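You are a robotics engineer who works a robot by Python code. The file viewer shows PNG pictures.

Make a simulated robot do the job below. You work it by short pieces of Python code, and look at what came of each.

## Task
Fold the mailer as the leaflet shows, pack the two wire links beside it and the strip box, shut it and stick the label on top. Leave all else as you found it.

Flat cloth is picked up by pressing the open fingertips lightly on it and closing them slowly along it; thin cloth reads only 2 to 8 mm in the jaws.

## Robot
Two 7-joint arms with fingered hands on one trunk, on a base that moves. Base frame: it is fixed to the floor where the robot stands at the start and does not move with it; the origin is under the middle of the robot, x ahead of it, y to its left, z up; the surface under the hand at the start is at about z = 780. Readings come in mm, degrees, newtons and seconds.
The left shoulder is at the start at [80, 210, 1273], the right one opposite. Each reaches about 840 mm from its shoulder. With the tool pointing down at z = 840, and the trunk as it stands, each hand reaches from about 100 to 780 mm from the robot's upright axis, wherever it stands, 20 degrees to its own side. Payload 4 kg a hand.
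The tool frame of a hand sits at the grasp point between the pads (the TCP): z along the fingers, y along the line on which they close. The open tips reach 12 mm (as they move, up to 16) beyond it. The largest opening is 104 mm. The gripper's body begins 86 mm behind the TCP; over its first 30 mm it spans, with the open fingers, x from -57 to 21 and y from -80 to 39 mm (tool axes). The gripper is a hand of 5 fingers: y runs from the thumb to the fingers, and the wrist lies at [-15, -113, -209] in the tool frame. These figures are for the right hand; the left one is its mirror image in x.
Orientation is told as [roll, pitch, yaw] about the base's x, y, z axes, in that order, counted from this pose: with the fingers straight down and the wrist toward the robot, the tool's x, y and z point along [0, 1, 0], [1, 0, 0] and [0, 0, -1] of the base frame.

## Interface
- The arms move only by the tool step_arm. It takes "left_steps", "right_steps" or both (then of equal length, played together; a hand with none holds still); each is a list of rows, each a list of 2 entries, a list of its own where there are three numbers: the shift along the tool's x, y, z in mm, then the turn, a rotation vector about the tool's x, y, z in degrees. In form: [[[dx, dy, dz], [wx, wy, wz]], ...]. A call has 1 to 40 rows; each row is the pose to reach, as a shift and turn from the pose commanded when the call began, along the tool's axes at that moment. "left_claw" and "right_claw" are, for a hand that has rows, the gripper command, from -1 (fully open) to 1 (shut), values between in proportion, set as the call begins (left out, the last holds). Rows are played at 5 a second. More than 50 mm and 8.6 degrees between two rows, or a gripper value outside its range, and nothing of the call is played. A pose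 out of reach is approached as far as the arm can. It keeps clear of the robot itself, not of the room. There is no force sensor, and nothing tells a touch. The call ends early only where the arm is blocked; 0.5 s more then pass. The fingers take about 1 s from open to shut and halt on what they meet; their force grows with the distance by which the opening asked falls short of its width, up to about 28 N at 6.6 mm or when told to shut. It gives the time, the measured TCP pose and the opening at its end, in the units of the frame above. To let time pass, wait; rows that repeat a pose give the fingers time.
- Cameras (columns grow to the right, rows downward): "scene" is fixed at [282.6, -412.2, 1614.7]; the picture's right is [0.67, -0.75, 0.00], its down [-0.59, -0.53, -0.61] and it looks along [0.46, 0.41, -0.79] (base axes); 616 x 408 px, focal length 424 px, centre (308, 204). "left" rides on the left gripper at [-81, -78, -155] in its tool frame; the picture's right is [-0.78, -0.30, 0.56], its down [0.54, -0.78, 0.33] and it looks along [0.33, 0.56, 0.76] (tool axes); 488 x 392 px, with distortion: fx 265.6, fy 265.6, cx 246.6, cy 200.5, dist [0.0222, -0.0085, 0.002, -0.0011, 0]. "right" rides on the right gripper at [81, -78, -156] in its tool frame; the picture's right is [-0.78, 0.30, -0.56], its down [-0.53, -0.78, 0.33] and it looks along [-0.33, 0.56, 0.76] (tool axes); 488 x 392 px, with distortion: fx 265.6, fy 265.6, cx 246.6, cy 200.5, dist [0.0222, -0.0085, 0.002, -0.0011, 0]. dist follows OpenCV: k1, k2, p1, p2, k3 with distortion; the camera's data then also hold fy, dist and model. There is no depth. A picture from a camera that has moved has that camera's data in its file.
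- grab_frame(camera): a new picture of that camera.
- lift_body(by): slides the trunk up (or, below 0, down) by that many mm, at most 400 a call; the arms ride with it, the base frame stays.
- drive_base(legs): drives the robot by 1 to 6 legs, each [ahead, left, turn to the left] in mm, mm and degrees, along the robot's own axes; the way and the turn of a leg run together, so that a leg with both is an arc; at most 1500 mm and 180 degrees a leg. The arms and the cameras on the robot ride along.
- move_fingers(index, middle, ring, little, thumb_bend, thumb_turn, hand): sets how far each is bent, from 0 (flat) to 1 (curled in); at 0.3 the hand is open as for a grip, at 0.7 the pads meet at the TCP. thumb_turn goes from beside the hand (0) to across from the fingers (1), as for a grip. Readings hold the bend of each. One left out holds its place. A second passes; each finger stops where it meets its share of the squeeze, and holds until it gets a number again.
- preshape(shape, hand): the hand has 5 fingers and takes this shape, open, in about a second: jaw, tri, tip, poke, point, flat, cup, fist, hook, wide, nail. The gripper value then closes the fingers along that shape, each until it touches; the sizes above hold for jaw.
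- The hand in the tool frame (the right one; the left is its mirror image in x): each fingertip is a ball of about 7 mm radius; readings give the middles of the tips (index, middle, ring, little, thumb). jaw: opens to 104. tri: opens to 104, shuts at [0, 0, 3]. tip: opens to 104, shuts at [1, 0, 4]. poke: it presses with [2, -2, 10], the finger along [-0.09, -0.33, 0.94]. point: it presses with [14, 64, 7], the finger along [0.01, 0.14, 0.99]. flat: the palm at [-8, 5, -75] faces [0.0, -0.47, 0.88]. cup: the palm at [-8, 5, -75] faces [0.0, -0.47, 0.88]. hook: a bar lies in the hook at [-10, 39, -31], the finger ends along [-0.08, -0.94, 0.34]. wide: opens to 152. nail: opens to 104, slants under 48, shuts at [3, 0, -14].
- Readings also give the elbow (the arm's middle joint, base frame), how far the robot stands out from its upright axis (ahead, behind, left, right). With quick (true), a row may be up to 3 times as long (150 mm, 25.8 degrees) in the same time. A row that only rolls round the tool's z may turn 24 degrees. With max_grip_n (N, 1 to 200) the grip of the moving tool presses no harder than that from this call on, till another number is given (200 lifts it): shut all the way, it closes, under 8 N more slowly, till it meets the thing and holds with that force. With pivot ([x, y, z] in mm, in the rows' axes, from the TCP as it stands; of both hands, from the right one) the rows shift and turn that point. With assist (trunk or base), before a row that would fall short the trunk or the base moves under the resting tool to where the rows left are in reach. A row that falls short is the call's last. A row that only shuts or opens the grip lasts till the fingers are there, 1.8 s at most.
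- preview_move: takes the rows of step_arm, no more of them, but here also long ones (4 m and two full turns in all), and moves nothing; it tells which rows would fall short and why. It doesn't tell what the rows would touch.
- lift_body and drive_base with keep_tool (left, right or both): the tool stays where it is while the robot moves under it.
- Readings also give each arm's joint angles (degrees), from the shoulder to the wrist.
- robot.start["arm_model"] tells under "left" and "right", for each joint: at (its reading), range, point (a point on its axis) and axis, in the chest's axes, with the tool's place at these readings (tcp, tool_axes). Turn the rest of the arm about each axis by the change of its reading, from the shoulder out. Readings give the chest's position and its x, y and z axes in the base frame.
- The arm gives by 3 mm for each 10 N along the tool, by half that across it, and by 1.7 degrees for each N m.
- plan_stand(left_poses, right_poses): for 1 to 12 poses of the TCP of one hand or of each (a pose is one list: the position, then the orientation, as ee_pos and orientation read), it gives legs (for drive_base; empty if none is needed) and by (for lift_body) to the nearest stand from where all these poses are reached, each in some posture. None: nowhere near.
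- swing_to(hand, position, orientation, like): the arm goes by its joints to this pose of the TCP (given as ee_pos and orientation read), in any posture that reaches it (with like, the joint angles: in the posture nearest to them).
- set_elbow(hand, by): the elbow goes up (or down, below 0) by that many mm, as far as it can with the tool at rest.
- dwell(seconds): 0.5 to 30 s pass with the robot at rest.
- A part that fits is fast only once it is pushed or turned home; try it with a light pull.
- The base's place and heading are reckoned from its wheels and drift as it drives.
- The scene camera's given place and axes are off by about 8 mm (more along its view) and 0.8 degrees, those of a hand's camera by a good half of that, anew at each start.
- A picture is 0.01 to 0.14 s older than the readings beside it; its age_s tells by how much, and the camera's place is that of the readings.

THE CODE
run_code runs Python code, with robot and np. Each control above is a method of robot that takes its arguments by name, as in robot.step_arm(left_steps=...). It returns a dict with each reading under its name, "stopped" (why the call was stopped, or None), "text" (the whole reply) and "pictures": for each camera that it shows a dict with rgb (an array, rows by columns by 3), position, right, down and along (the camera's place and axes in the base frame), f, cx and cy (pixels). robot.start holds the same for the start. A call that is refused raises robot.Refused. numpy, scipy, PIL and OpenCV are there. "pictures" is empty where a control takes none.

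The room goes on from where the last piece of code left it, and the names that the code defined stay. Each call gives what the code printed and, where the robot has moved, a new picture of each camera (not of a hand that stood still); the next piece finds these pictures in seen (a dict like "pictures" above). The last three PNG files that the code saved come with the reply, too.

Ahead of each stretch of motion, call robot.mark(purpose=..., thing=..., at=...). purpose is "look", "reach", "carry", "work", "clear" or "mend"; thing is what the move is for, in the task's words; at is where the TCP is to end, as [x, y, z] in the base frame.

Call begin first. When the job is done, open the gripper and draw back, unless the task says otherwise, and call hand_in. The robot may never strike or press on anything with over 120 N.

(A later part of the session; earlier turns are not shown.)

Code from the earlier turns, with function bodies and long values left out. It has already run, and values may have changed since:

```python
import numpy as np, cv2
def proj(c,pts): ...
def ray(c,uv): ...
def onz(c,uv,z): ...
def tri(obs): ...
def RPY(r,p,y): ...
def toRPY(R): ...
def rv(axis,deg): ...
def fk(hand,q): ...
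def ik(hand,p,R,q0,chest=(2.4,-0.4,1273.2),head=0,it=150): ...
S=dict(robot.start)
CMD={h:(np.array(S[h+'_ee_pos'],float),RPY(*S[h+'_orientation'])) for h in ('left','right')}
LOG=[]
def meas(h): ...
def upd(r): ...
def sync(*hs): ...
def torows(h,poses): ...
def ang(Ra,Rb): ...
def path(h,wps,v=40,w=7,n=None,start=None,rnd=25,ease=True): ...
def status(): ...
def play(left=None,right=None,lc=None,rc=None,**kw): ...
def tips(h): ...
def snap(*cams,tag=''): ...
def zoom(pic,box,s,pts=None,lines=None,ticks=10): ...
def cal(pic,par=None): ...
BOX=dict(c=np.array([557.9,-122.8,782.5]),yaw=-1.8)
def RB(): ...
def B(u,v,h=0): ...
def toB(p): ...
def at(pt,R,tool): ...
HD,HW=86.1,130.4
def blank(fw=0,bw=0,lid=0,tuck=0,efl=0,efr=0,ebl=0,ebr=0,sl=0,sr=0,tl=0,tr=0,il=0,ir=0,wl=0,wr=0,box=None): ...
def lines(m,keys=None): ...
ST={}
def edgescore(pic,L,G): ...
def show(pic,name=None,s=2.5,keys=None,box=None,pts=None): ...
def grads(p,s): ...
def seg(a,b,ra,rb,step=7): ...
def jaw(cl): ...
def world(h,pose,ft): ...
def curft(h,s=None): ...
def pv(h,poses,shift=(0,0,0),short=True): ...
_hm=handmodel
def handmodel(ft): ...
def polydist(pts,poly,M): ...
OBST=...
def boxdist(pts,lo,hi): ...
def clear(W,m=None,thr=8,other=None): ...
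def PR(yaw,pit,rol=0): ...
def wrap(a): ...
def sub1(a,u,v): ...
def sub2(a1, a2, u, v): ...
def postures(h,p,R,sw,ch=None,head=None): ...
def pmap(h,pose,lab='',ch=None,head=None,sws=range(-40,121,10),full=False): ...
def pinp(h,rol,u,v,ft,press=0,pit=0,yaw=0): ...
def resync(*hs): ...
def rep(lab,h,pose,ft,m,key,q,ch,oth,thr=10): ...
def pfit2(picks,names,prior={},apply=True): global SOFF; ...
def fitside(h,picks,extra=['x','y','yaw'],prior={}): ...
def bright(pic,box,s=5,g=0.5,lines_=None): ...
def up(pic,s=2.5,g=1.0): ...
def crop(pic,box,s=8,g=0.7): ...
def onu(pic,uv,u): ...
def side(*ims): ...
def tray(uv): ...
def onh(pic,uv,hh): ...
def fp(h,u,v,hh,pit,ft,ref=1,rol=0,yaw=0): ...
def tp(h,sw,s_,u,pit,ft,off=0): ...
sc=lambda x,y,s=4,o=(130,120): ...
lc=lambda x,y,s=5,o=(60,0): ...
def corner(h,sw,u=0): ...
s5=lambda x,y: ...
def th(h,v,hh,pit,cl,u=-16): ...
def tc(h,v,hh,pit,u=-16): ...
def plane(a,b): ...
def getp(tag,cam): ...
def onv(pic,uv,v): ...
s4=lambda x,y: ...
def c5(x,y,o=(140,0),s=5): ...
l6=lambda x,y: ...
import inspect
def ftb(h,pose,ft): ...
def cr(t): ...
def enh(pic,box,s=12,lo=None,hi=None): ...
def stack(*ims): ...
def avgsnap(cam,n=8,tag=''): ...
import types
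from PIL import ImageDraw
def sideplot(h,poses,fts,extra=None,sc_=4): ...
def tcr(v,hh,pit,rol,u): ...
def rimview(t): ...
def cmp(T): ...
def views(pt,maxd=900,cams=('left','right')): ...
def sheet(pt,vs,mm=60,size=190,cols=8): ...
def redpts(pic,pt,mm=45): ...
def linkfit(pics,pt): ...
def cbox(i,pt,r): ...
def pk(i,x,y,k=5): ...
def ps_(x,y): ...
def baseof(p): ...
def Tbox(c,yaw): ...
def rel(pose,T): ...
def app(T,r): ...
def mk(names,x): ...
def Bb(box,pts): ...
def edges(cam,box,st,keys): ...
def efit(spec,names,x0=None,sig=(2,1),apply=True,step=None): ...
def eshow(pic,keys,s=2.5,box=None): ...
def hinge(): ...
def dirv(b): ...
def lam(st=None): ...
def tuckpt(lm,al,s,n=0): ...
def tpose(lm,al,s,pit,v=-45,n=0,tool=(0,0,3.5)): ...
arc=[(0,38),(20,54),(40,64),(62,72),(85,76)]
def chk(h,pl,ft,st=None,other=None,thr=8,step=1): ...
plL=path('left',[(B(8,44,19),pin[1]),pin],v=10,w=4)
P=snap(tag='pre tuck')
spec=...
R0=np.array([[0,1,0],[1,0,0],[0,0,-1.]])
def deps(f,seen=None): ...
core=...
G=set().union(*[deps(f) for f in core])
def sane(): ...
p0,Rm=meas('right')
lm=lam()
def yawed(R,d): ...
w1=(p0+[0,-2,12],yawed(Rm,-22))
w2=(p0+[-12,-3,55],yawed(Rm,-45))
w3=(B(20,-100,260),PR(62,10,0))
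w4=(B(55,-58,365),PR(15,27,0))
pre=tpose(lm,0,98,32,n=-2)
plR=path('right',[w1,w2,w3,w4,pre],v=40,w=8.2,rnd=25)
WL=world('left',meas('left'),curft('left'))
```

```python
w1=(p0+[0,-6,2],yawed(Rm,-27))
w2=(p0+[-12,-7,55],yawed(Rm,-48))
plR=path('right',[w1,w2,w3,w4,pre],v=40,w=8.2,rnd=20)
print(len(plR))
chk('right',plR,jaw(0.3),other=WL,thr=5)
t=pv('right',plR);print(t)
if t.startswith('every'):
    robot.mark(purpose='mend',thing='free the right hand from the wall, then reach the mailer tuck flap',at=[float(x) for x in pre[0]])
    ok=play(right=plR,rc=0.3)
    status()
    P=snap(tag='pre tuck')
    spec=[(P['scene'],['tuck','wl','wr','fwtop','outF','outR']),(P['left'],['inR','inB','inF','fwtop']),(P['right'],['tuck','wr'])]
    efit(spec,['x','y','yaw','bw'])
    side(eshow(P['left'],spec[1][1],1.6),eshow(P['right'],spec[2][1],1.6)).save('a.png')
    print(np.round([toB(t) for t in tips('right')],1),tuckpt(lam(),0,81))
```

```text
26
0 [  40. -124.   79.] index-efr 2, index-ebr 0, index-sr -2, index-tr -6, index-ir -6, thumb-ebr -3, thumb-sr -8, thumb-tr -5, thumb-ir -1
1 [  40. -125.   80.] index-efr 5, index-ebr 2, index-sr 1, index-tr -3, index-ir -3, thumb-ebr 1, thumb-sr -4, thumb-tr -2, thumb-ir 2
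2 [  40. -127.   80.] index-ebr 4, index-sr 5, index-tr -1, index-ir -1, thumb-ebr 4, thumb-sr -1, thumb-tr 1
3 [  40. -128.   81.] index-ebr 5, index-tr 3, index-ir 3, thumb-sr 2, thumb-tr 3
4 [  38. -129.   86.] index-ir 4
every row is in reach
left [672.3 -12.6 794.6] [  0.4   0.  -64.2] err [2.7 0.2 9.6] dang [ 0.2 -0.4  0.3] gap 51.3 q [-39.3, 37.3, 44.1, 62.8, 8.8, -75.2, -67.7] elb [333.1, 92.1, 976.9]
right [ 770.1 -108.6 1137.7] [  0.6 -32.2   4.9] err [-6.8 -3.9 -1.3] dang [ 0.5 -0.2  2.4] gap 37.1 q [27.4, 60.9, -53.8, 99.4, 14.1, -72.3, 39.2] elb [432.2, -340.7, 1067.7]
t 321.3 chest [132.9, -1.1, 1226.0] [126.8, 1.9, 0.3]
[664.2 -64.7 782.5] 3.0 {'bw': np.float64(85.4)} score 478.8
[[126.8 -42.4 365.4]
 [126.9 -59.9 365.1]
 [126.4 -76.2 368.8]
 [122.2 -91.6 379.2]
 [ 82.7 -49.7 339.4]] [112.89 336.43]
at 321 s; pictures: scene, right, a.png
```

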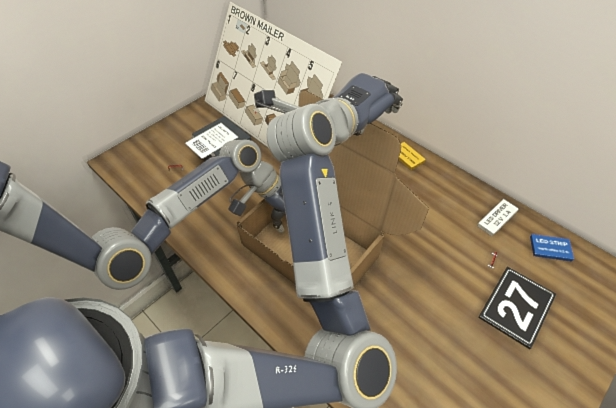

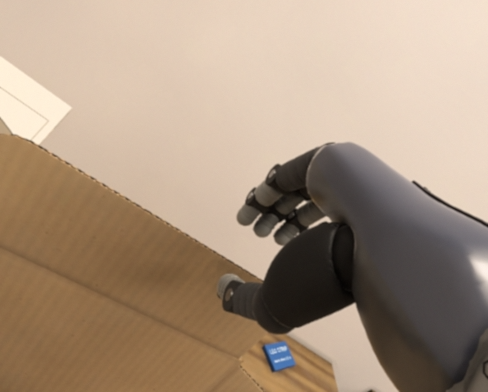

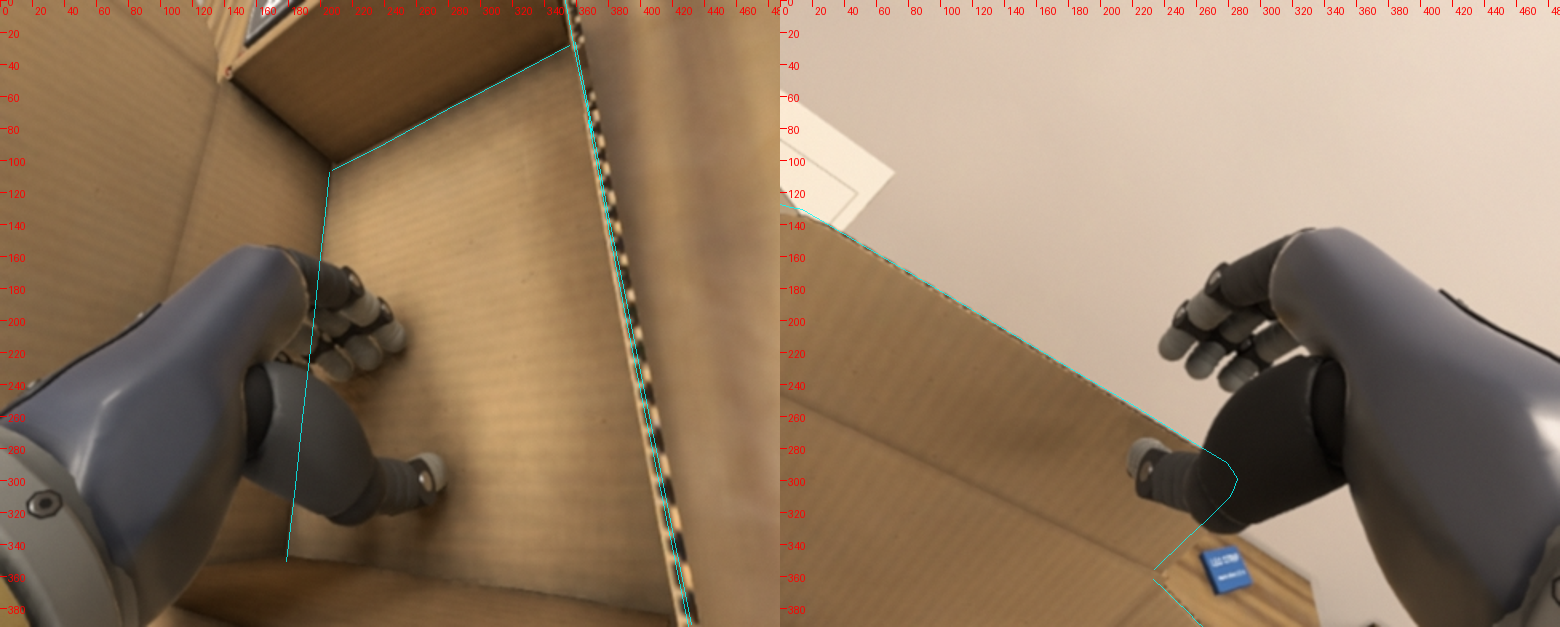

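```python
sane();sync('right');lm=lam()
g=tpose(lm,0,64,38)
pl=path('right',[tpose(lm,0,85,35),g],v=12,w=4)
chk('right',pl,jaw(0.3),other=WL,thr=3)
robot.mark(purpose='reach',thing='mailer tuck flap',at=[float(x) for x in g[0]])
ok=play(right=pl)
ok=play(right=[g]*2,rc=1,max_grip_n=200)
status()
robot.mark(purpose='work',thing='fold the mailer tuck flap',at=[float(x) for x in tpose(lm,85,64,76)[0]])
pl=path('right',[tpose(lm,al,64,p) for al,p in ((8,47),(20,56),(30,61),(40,65))],v=8,w=5,rnd=0,ease=False)
ok=play(right=pl)
status()
P=snap(tag='tuck40')
ST['tuck']=40
spec=[(P['scene'],['tuck','wl','wr']),(P['right'],['tuck','wr'])]
efit(spec,['lid','tuck'])
side(up(P['left'],1.6),eshow(P['right'],spec[1][1],1.6)).save('a.png')
eshow(P['scene'],spec[0][1],4,(200,60,440,340)).save('b.png')
```

```text
left [672.1 -14.2 793.8] [  0.3  -0.1 -64.4] err [ 2.5 -1.4  8.8] dang [ 0.  -0.3  0.1] gap 52.8 q [-39.3, 37.3, 44.2, 62.5, 9.0, -74.9, -67.9] elb [333.5, 91.2, 980.4]
right [ 774.3 -103.  1104.1] [ -0.  -37.6   3. ] err [-1.5  0.9 -0.6] dang [-0.   0.4 -0. ] gap 5.6 q [28.4, 53.1, -59.3, 100.0, 0.6, -65.0, 45.0] elb [409.9, -336.4, 1041.7]
t 325.1 chest [132.9, -0.9, 1227.7] [126.8, 1.9, 0.3]
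STOPPED stopped in row 7 (right hand): the arm was blocked; the commanded pose is now the measured one
clock: 327.2
left_ee_pos: [672.1, -13.8, 795.3]
left_orientation: [0.3, -0.1, -64.3]
left_finger_gap: 53.1
left_shape: jaw
left_bend: [0.5, 0.5, 0.5, 0.5, 0.51, 1.0]
left_fingertips: [[-6.5, 33.2, 4.3], [10.1, 32.9, 3.9], [26.1, 34.0, -0.4], [43.2, 36.4, -11.7], [0.2, -34.9, 4.3]]
left_joint angles: [-39.3, 37.3, 44.1, 62.9, 8.9, -75.2, -67.7]
left_elbow: [334.7, 90.9, 978.8]
right_ee_pos: [735.8, -105.5, 1097.5]
right_orientation: [-1.3, -62.6, 4.4]
right_finger_gap: 1.7
right_shape: jaw
right_bend: [0.71, 0.71, 0.71, 0.68, 0.65, 1.0]
right_fingertips: [[4.7, 3.4, 2.9], [-9.8, 1.7, 3.9], [-27
left [672.1 -13.8 795.3] [  0.3  -0.1 -64.3] err [ 2.5 -1.  10.3] dang [ 0.  -0.3  0.2] gap 53.1 q [-39.3, 37.3, 44.1, 62.9, 8.9, -75.2, -67.7] elb [334.7, 90.9, 978.8]
right [ 735.8 -105.5 1097.5] [ -1.3 -62.6   4.4] err [0. 0. 0.] dang [0. 0. 0.] gap 1.7 q [40.1, 25.0, -68.1, 107.3, -45.5, -35.9, 59.9] elb [291.4, -302.6, 951.2]
t 327.2 chest [134.0, -0.8, 1226.2] [126.8, 2.0, 0.3]
[664.2 -64.7 782.5] 3.0 {'lid': np.float64(2.7), 'tuck': np.float64(30.2)} score 221.5
at 327 s; pictures: scene, right, a.png, b.png
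```

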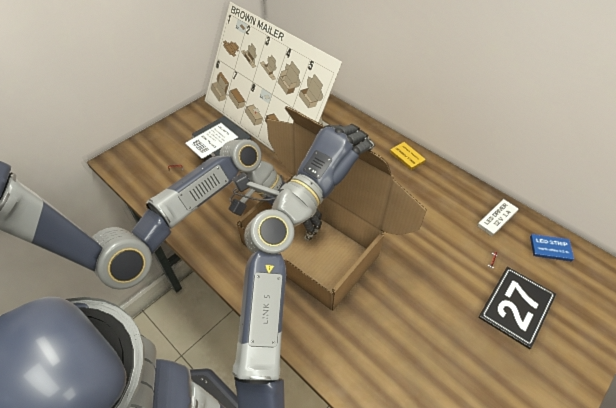

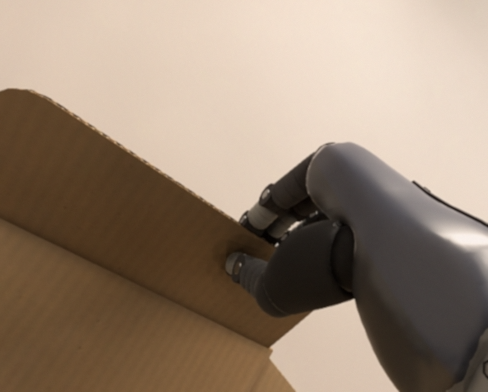

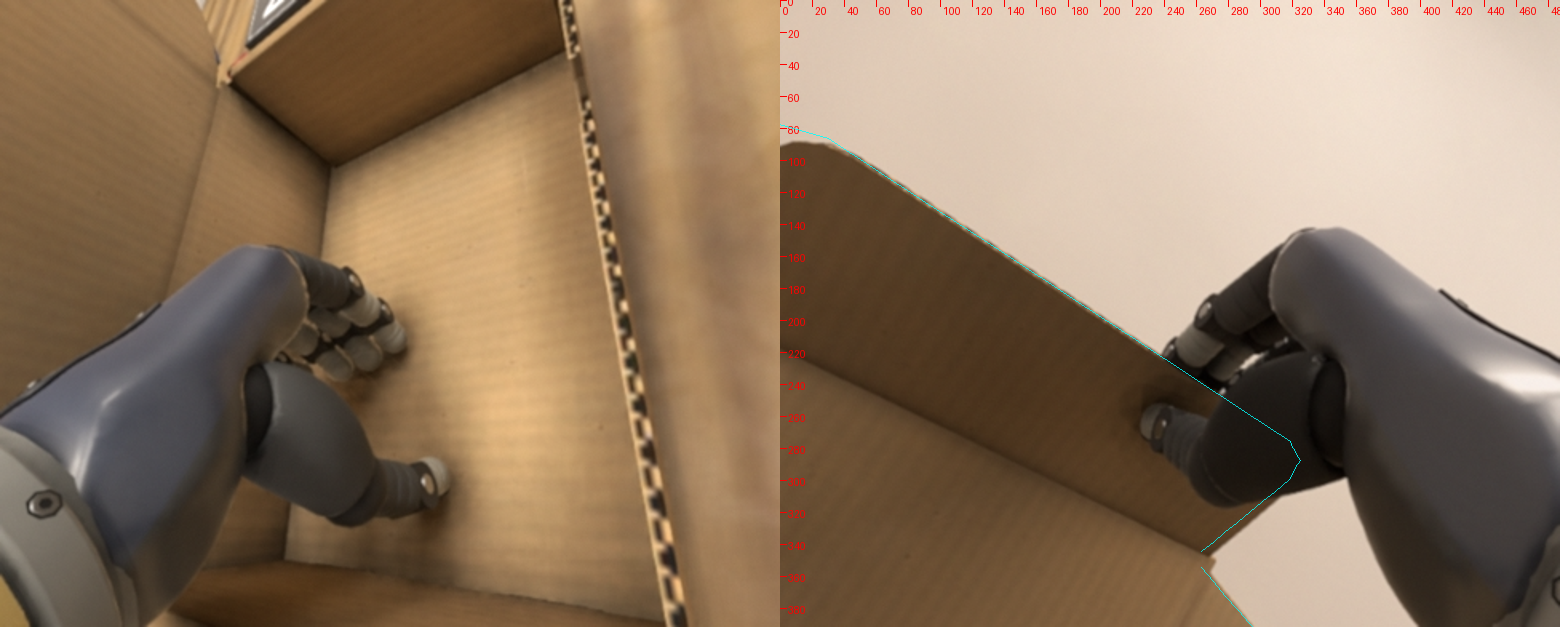

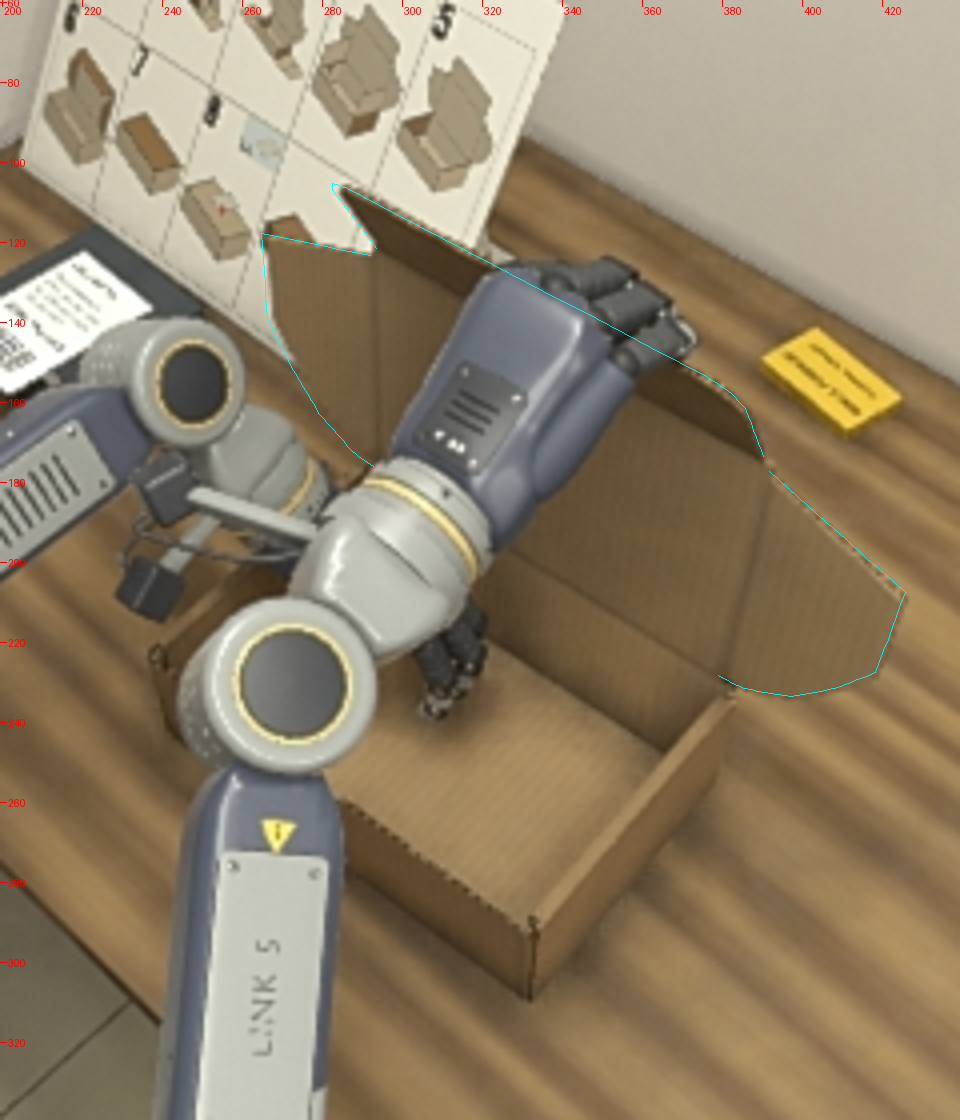

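```python
print(S['text'][-900:])
def elbows(h,pose,ch=None,head=None,sws=range(-20,121,10)):
    out=[]
    for sw in sws:
        o=postures(h,*pose,sw,ch,head)
        if o: out.append((sw,o[0][2]))
    return out
def erisk(h,poses,ch=None,head=None):
    best=(1e9,)
    for ps in poses:
        for sw,E in elbows(h,ps,ch,head):
            for n in ('cabinet','table','table2','table3','wall'):
                d=boxdist(E[None],*OBST[n])[0]
                if d<best[0]: best=(round(d),n,sw,np.round(E).tolist())
    return best
poses=[tpose(lm,al,64,p) for al,p in ((30,62),(45,62),(62,62),(85,64))]
for x in (133,200,260):
    for z in (1228,1290,1330,1370):
        print(x,z,erisk('right',poses,(x,-1,z)),erisk('left',[CMD['left']],(x,-1,z)))
up(P['scene'],2.5).save('a.png')
```

```text
0.2, -34.9, 4.3]]
left_joint angles: [-39.3, 37.3, 44.1, 62.9, 8.9, -75.2, -67.7]
left_elbow: [334.7, 90.9, 978.8]
right_ee_pos: [735.8, -105.5, 1097.5]
right_orientation: [-1.3, -62.6, 4.4]
right_finger_gap: 1.7
right_shape: jaw
right_bend: [0.71, 0.71, 0.71, 0.68, 0.65, 1.0]
right_fingertips: [[4.7, 3.4, 2.9], [-9.8, 1.7, 3.9], [-27.0, 5.3, 0.0], [-41.9, 12.9, -12.5], [0.1, -11.2, 2.7]]
right_joint angles: [40.1, 25.0, -68.1, 107.3, -45.5, -35.9, 59.9]
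right_elbow: [291.4, -302.6, 951.2]
right joints allow a turn about the tool's z of: [240.0, -80.0]
trunk travel left (down, up): [-602.0, 238.0]
robot x, y, heading: [126.8, 2.0, 0.3]
stands out: [619.0, 270.0, 300.0, 371.0]
chest position: [134.0, -0.8, 1226.2]
chest axes: [[1.0, 0.0052, -0.002], [-0.0052, 1.0, 0.0006], [0.002, -0.0006, 1.0]]
stopped in row 7 (right hand): the arm was blocked; the commanded pose is now the measured one
133 1228 (4, 'cabinet', 30, [256.0, -328.0, 956.0]) (208, 'table3', 10, [354.0, 202.0, 965.0])
133 1290 (59, 'cabinet', 20, [217.0, -293.0, 1002.0]) (264, 'table3', 10, [353.0, 197.0, 1026.0])
133 1330 (95, 'cabinet', 20, [212.0, -290.0, 1041.0]) (297, 'wall', 80, [440.0, 268.0, 1146.0])
133 1370 (133, 'cabinet', 20, [219.0, -286.0, 1080.0]) (332, 'wall', 80, [434.0, 233.0, 1171.0])
200 1228 (5, 'cabinet', 20, [250.0, -319.0, 950.0]) (182, 'table3', 10, [365.0, 219.0, 941.0])
200 1290 (58, 'cabinet', 20, [261.0, -310.0, 1008.0]) (235, 'wall', 80, [491.0, 330.0, 1117.0])
200 1330 (96, 'cabinet', 20, [264.0, -305.0, 1046.0]) (252, 'wall', 80, [486.0, 313.0, 1141.0])
200 1370 (135, 'cabinet', 20, [258.0, -303.0, 1085.0]) (275, 'wall', 80, [481.0, 290.0, 1165.0])
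260 1228 (14, 'cabinet', 10, [244.0, -318.0, 964.0]) (168, 'table3', 10, [376.0, 237.0, 931.0])
260 1290 (67, 'cabinet', 10, [266.0, -294.0, 1011.0]) (212, 'wall', 80, [535.0, 353.0, 1116.0])
260 1330 (106, 'cabinet', 10, [257.0, -297.0, 1055.0]) (227, 'wall', 70, [505.0, 338.0, 1117.0])
260 1370 (146, 'cabinet', 10, [253.0, -297.0, 1096.0]) (245, 'wall', 70, [501.0, 320.0, 1144.0])
at 327 s; pictures: a.png
```

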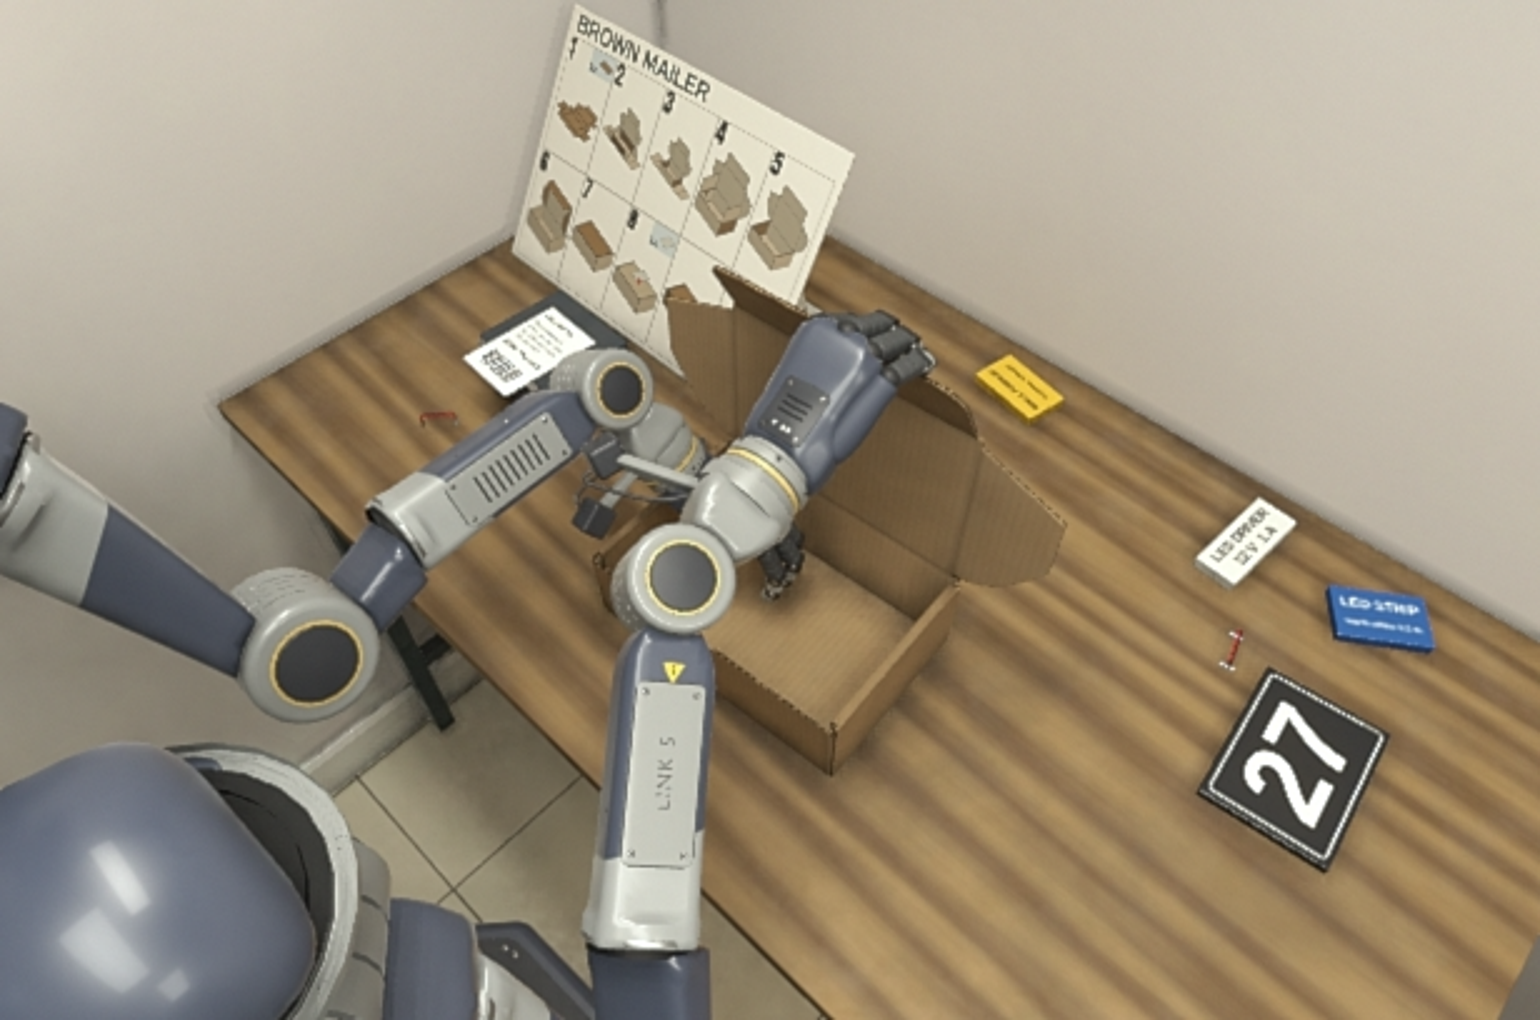

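```python
robot.mark(purpose='mend',thing='raise the trunk so the right elbow clears the cabinet',at=[float(x) for x in meas('right')[0]])
r=upd(robot.lift_body(by=100,keep_tool='both'))
status();print(r['text'][-300:])
P=snap(tag='trunk up')
spec=[(P['scene'],['tuck','wl','wr','fwtop','outF','outR']),(P['right'],['tuck','wr'])]
efit(spec,['x','y','yaw','lid','tuck'])
eshow(P['scene'],spec[0][1],4,(200,60,440,340)).save('b.png')
```

```text
STOPPED the arm was blocked; the commanded pose is now the measured one
left [672.4 -10.9 795.1] [ -0.   -0.4 -64.3] err [ 2.8  1.9 10.1] dang [-0.4 -0.2  0.2] gap 52.0 q [-38.9, 36.6, 44.0, 60.3, 9.8, -72.5, -68.9] elb [334.7, 92.3, 993.4]
right [ 736.1  -99.9 1097.7] [ -2.6 -61.8   5.8] err [0.3 5.6 0.2] dang [-0.7  0.7  0.2] gap 0.2 q [41.7, 22.1, -68.9, 106.2, -48.1, -33.1, 60.6] elb [279.5, -292.6, 964.7]
t 328.4 chest [135.1, 3.4, 1244.0] [126.5, 2.3, 0.3]
own, up): [-620.0, 220.0]
robot x, y, heading: [126.5, 2.3, 0.3]
stands out: [620.0, 270.0, 305.0, 360.0]
chest position: [135.1, 3.4, 1244.0]
chest axes: [[1.0, 0.0048, -0.0041], [-0.0049, 1.0, -0.0032], [0.0041, 0.0032, 1.0]]
stopped: the arm was blocked; the commanded pose is now the measured one
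[663.8 -62.5 782.5] 0.6 {'lid': np.float64(1.4), 'tuck': np.float64(32.0)} score 344.5
at 328 s; pictures: scene, right, b.png
```

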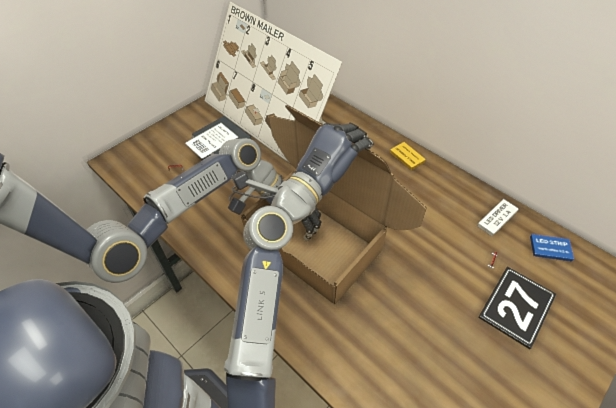

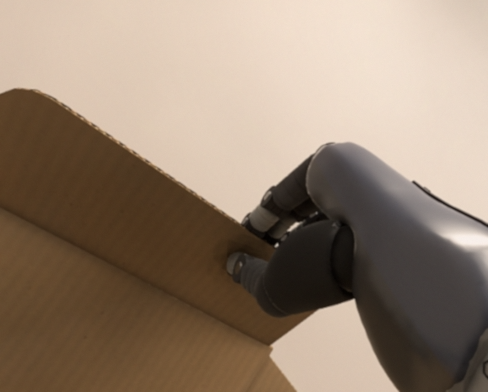

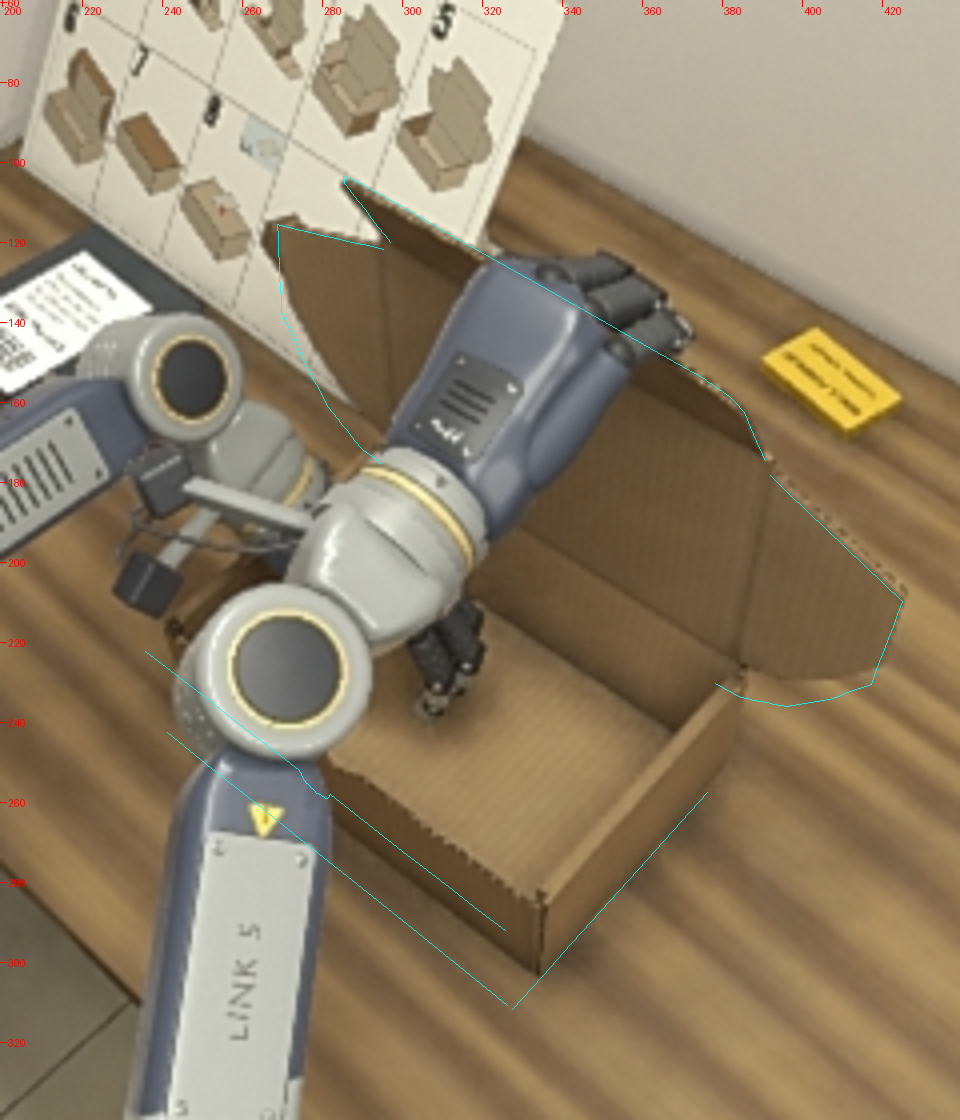

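```python
sane()
for pt in ((255,-325,950),(255,-325,800),(255,-450,950),(150,-325,950),(255,-325,1050)):
    print(pt,[(i,LOG[i]['cam'][0],int(d)) for i,d,uv in views(pt,1500)])
P=snap(tag='blocked2')
side(up(P['left'],1.6,0.8),up(P['scene'],1.5)).save('a.png')
print(S['text'])
```

```text
(255, -325, 950) [(30, 'r', 163)]
(255, -325, 800) [(30, 'r', 286), (119, 'r', 311), (128, 'r', 320), (138, 'r', 298), (141, 'r', 276), (203, 'l', 644), (206, 'l', 588), (218, 'l', 578)]
(255, -450, 950) []
(150, -325, 950) []
(255, -325, 1050) []
clock: 328.4
left_ee_pos: [672.4, -10.9, 795.1]
left_orientation: [0.0, -0.4, -64.3]
left_finger_gap: 52.0
left_shape: jaw
left_bend: [0.5, 0.5, 0.5, 0.5, 0.5, 1.0]
left_fingertips: [[-6.5, 33.2, 4.3], [10.1, 32.9, 3.9], [26.1, 34.0, -0.4], [43.2, 36.4, -11.7], [0.1, -33.5, 2.9]]
left_joint angles: [-38.9, 36.6, 44.0, 60.3, 9.8, -72.5, -68.9]
left_elbow: [334.7, 92.3, 993.4]
right_ee_pos: [736.1, -99.9, 1097.7]
right_orientation: [-2.6, -61.8, 5.8]
right_finger_gap: 0.2
right_shape: jaw
right_bend: [0.71, 0.71, 0.71, 0.69, 0.65, 1.0]
right_fingertips: [[5.7, 3.3, 3.0], [-12.4, 1.8, 4.2], [-26.6, 4.2, -1.1], [-41.9, 10.3, -13.4], [0.1, -11.2, 2.7]]
right_joint angles: [41.7, 22.1, -68.9, 106.2, -48.1, -33.1, 60.6]
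right_elbow: [279.5, -292.6, 964.7]
trunk travel left (down, up): [-620.0, 220.0]
robot x, y, heading: [126.5, 2.3, 0.3]
stands out: [620.0, 270.0, 305.0, 360.0]
chest position: [135.1, 3.4, 1244.0]
chest axes: [[1.0, 0.0048, -0.0041], [-0.0049, 1.0, -0.0032], [0.0041, 0.0032, 1.0]]
stopped: the arm was blocked; the commanded pose is now the measured one
at 328 s; pictures: a.png
```

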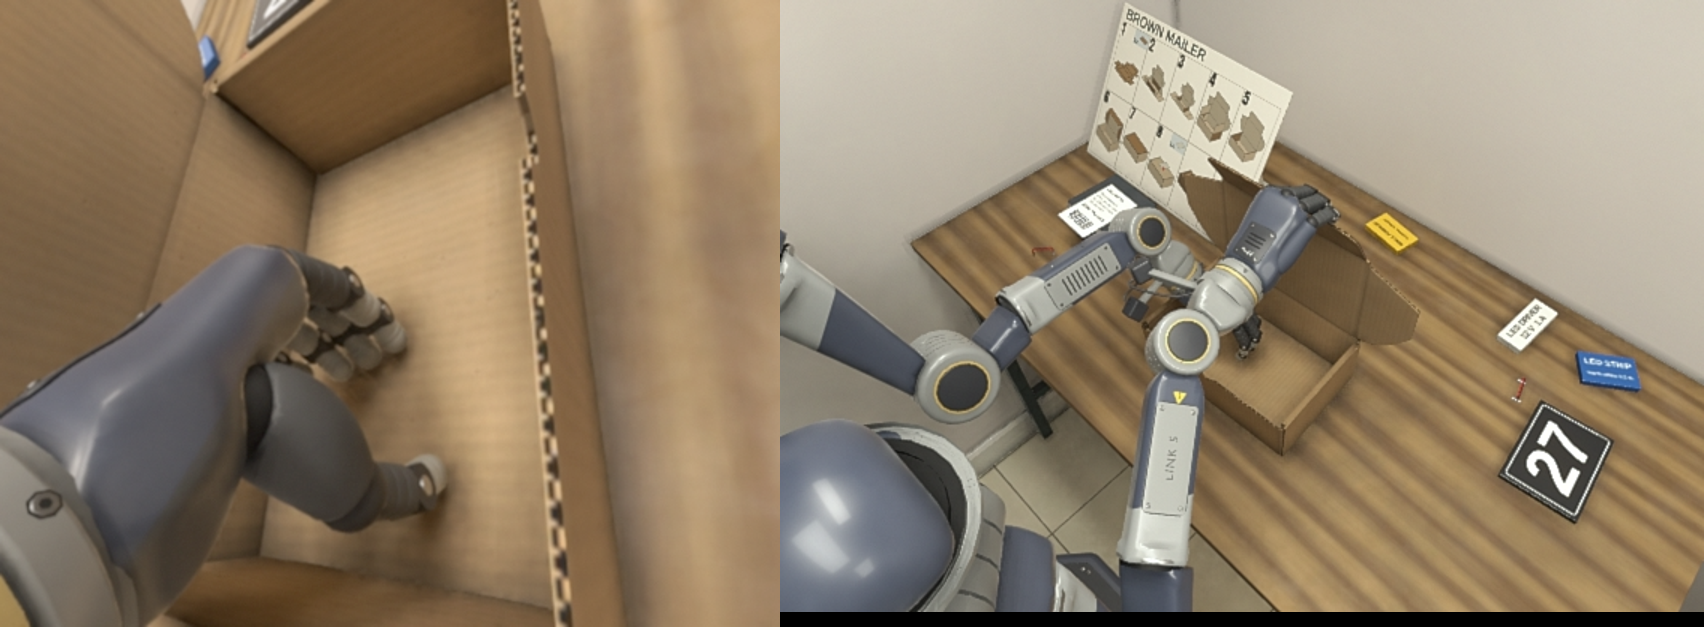

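```python
def boxlines(lo,hi,n=12):
    L=[]
    for ax in range(3):
        o=[a for a in range(3) if a!=ax]
        for i in (0,1):
            for j in (0,1):
                p=np.zeros((n,3));p[:,ax]=np.linspace(lo[ax],hi[ax],n);p[:,o[0]]=(lo,hi)[i][o[0]];p[:,o[1]]=(lo,hi)[j][o[1]];L.append(p)
    return L
CL=[np.linspace((255,-325,0),(255,-325,950),40),np.linspace((255,-325,950),(255,-605,950),20),np.linspace((255,-325,0),(255,-605,0),20),np.linspace((255,-605,0),(255,-605,950),40)]
def vis(pic,L):
    c=cal(pic);out=[]
    for l in L:
        d=l-c['position'];z=d@c['along'];k=(z>20)&(np.hypot(d@c['right'],d@c['down'])/np.maximum(z,1)<1.4)
        if k.sum()>1: out.append(l[k])
    return out
ims=[]
for i in (30,119,138,141,203,206):
    im=zoom(cal(LOG[i]),(0,0,488,392),1.1,ticks=0,lines=vis(LOG[i],CL)); ImageDraw.Draw(im).text((2,2),'%d %s'%(i,np.round(LOG[i]['position'])),fill='red'); ims.append(im)
stack(side(*ims[:3]),side(*ims[3:])).save('a.png')
```

```text
at 328 s; pictures: a.png
```

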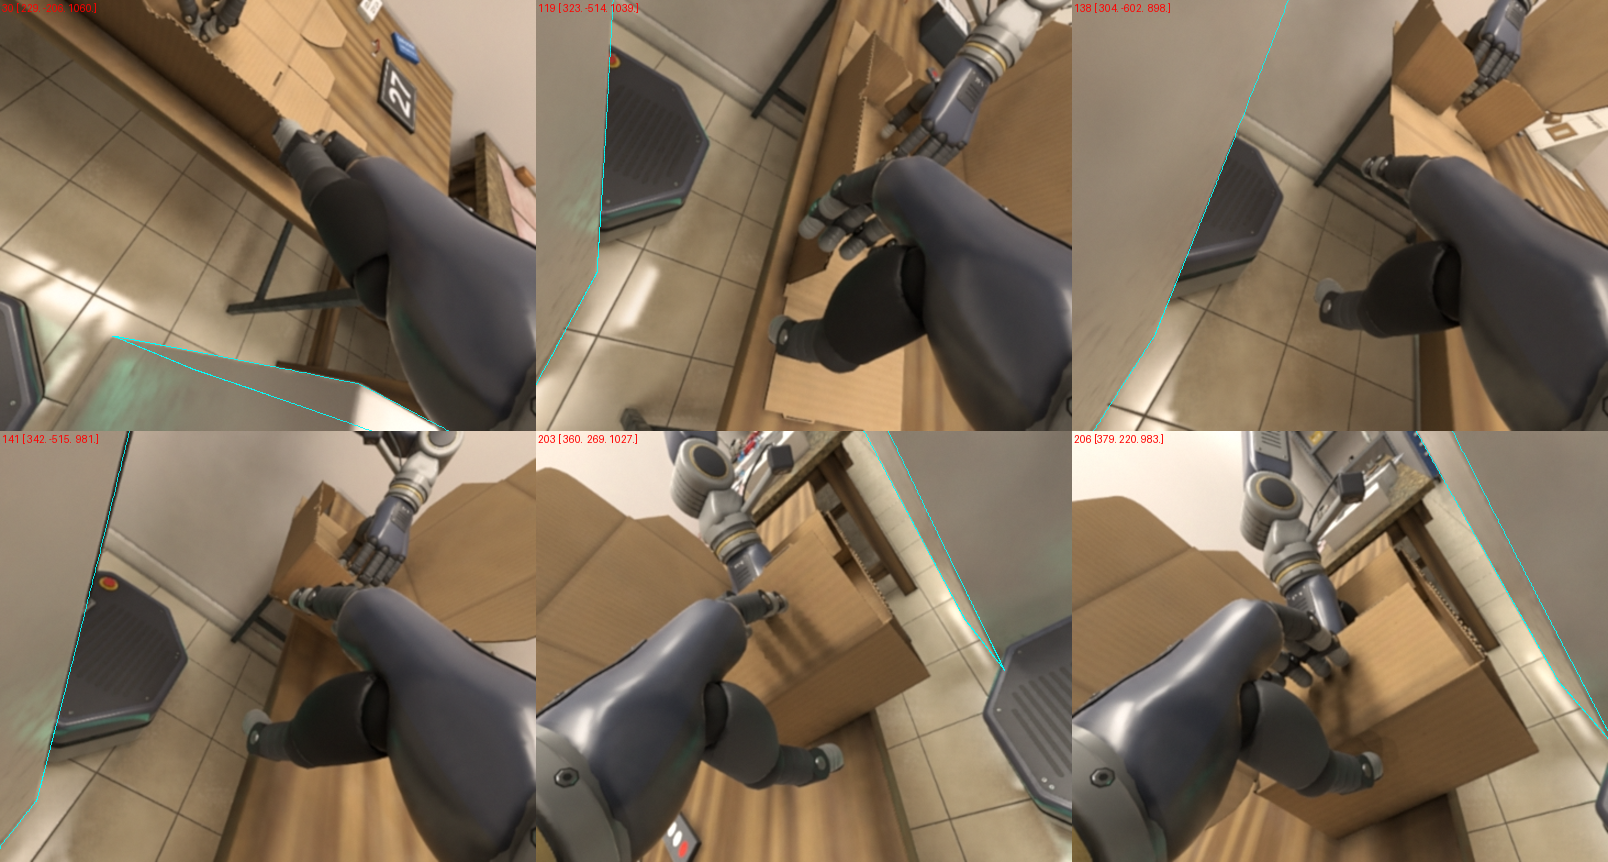

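```python
cab=((-500,-605,0),(255,-325,950))
for sw in range(-30,71,10):
    o=postures('right',*meas('right'),sw)
    E=o[0][2];q=min(o,key=lambda x:np.abs(x[0]-np.array(S['right_joint angles'])).max())
    print(sw,np.round(E),round(boxdist(E[None],*cab)[0]),np.round(q[0]),round(q[1]))
spec=[(P['scene'],['tuck','wl','wr','fwtop','outF','outR']),(P['right'],['tuck','wr']),(P['left'],['inR','inB','fwtop'])]
efit(spec,['x','y','yaw','lid','tuck'],x0=[22,0,2,7,-3])
eshow(P['scene'],spec[0][1],4,(200,60,440,340)).save('b.png')
side(eshow(P['left'],spec[2][1],1.6),eshow(P['right'],spec[1][1],1.6)).save('a.png')
```

```text
-30 [230. -71. 976.] 255 [  97.  -23.  -95.  110. -152.   18.  130.] 10
-20 [ 233. -111.  959.] 214 [ 101.  -15. -104.  110.    8.  -16.  -23.] 6
-10 [ 239. -154.  949.] 171 [ 116.   -7. -124.  112.  -14.  -17.    5.] -9
0 [ 248. -196.  946.] 129 [-15.  11.   1. 106. -33. -20.  29.] 41
10 [ 261. -238.  949.] 87 [ 35.  15. -53. 107. -38. -25.  44.] 40
20 [ 277. -277.  959.] 53 [ 49.  22. -72. 108. -42. -31.  56.] 39
30 [ 295. -314.  976.] 49 [ 54.  30. -82. 109. -44. -37.  66.] 38
40 [ 315. -345.  998.] 77 [ 55.  39. -88. 109. -45. -43.  74.] 38
50 [ 336. -372. 1026.] 111 [ 54.  47. -93. 110. -44. -49.  82.] 37
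60 [ 358. -392. 1058.] 149 [ 53.  55. -98. 110. -42. -54.  89.] 37
70 [ 380. -405. 1094.] 190 [  51.   64. -102.  110.  -40.  -60.   95.] 37
[680.7 -62.4 782.5] 1.4 {'lid': np.float64(7.7), 'tuck': np.float64(25.3)} score 511.2
at 328 s; pictures: b.png, a.png
```

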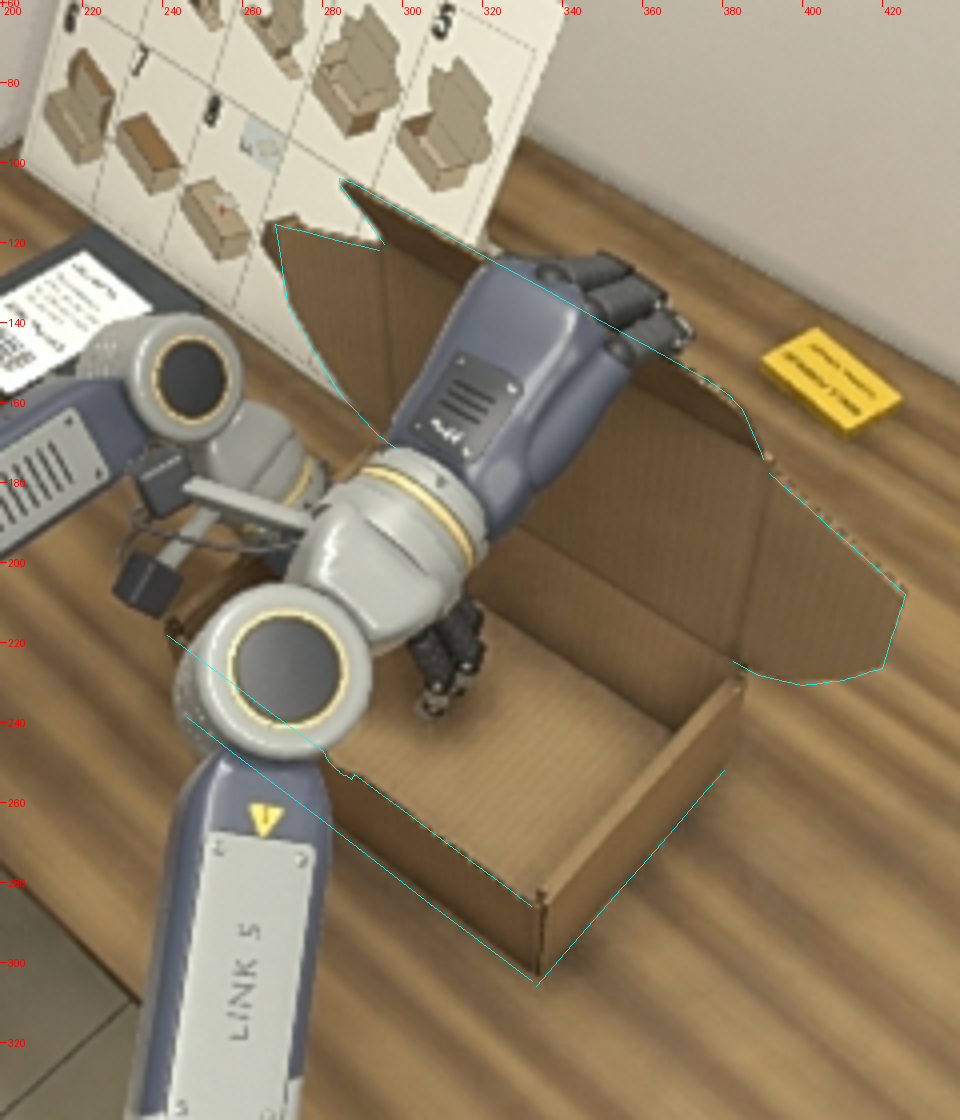

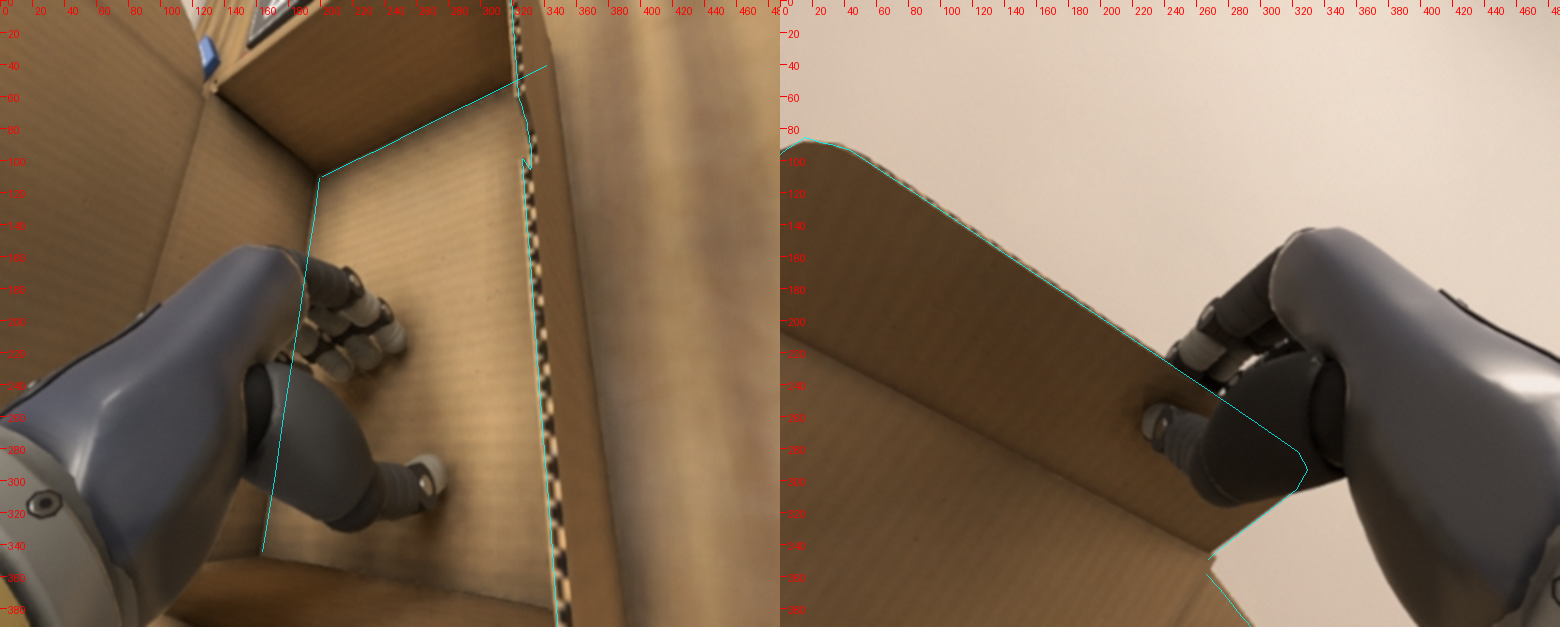

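```python
robot.mark(purpose='mend',thing='swing the right elbow off the cabinet and raise the trunk',at=[float(x) for x in meas('right')[0]])
r=upd(robot.set_elbow(hand='right',by=-14))
status();E=np.array(S['right_elbow']);print(boxdist(E[None],*cab),S['chest axes'],r['text'][-200:])
```

```text
left [671.2 -14.8 797. ] [  0.3  -0.3 -64.4] err [ 1.6 -2.  12. ] dang [-0.1 -0.4  0.1] gap 52.3 q [-38.7, 36.8, 44.0, 60.0, 9.8, -72.4, -69.1] elb [335.3, 92.2, 995.8]
right [ 734.  -107.5 1097. ] [ -2.7 -61.2   5.9] err [-1.8 -2.  -0.5] dang [-0.8  1.3  0.3] gap 0.2 q [33.1, 17.2, -56.2, 106.1, -44.0, -29.2, 50.9] elb [266.8, -264.4, 954.0]
t 329.5 chest [131.9, -2.4, 1246.1] [137.3, -3.1, 0.2]
[61.87] [[1.0, 0.0041, -0.0011], [-0.0041, 1.0, 0.0009], [0.0011, -0.0008, 1.0]] ot x, y, heading: [137.3, -3.1, 0.2]
stands out: [618.0, 270.0, 300.0, 331.0]
chest position: [131.9, -2.4, 1246.1]
chest axes: [[1.0, 0.0041, -0.0011], [-0.0041, 1.0, 0.0009], [0.0011, -0.0008, 1.0]]
at 329 s; pictures: scene, right, left
```

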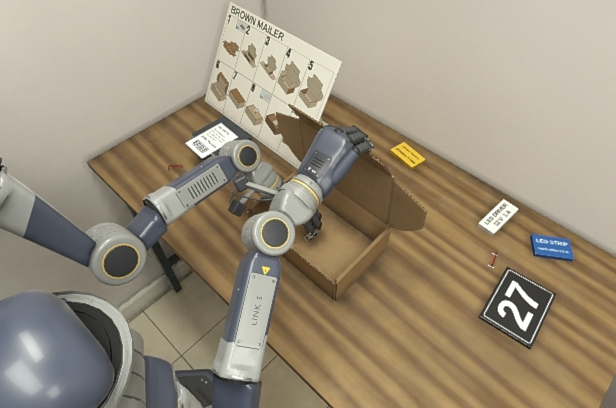

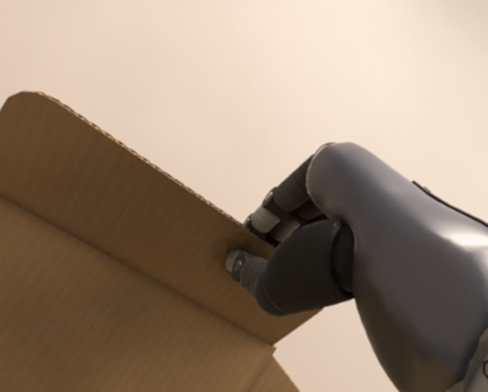

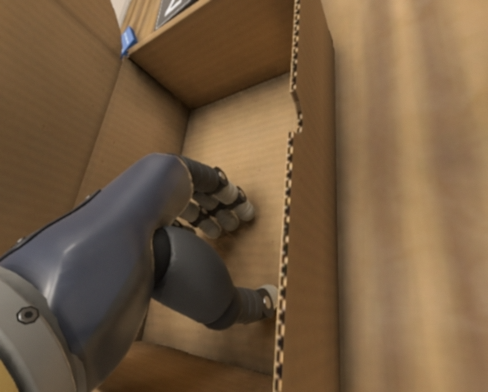

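```python
r=upd(robot.lift_body(by=85,keep_tool='both'))
status();E=np.array(S['right_elbow']);print(boxdist(E[None],*cab),r['text'][-200:])
P=snap(tag='trunk up2')
spec=[(P['scene'],['tuck','wl','wr','fwtop','outF','outR']),(P['right'],['tuck','wr']),(P['left'],['inR','inB','fwtop'])]
efit(spec,['x','y','yaw','lid','tuck'],x0=[14,0,0,6,-4])
eshow(P['scene'],spec[0][1],4,(200,60,440,340)).save('b.png')
side(eshow(P['left'],spec[2][1],1.6),eshow(P['right'],spec[1][1],1.6)).save('a.png')
```

```text
left [673.1 -14.  795.5] [  0.3  -0.5 -64.2] err [ 3.5 -1.2 10.5] dang [-0.3 -0.5  0.3] gap 52.0 q [-33.6, 36.9, 44.8, 42.0, 12.3, -57.8, -78.0] elb [341.2, 106.8, 1083.4]
right [ 736.5 -103.9 1095.4] [ -2.8 -61.4   6. ] err [ 0.7  1.6 -2.1] dang [-0.8  1.1  0.3] gap 0.2 q [29.9, 6.0, -48.3, 95.1, -84.3, -15.2, 85.2] elb [219.8, -231.6, 1031.2]
t 331.5 chest [133.7, -0.9, 1330.2] [133.0, 0.5, 0.1]
[123.76] bot x, y, heading: [133.0, 0.5, 0.1]
stands out: [619.0, 270.0, 299.0, 299.0]
chest position: [133.7, -0.9, 1330.2]
chest axes: [[1.0, 0.0052, -0.0023], [-0.0052, 1.0, 0.0005], [0.0023, -0.0004, 1.0]]
[699.4 -61.1 782.5] -2.3 {'lid': np.float64(12.0), 'tuck': np.float64(23.2)} score 507.6
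at 332 s; pictures: scene, b.png, a.png
```

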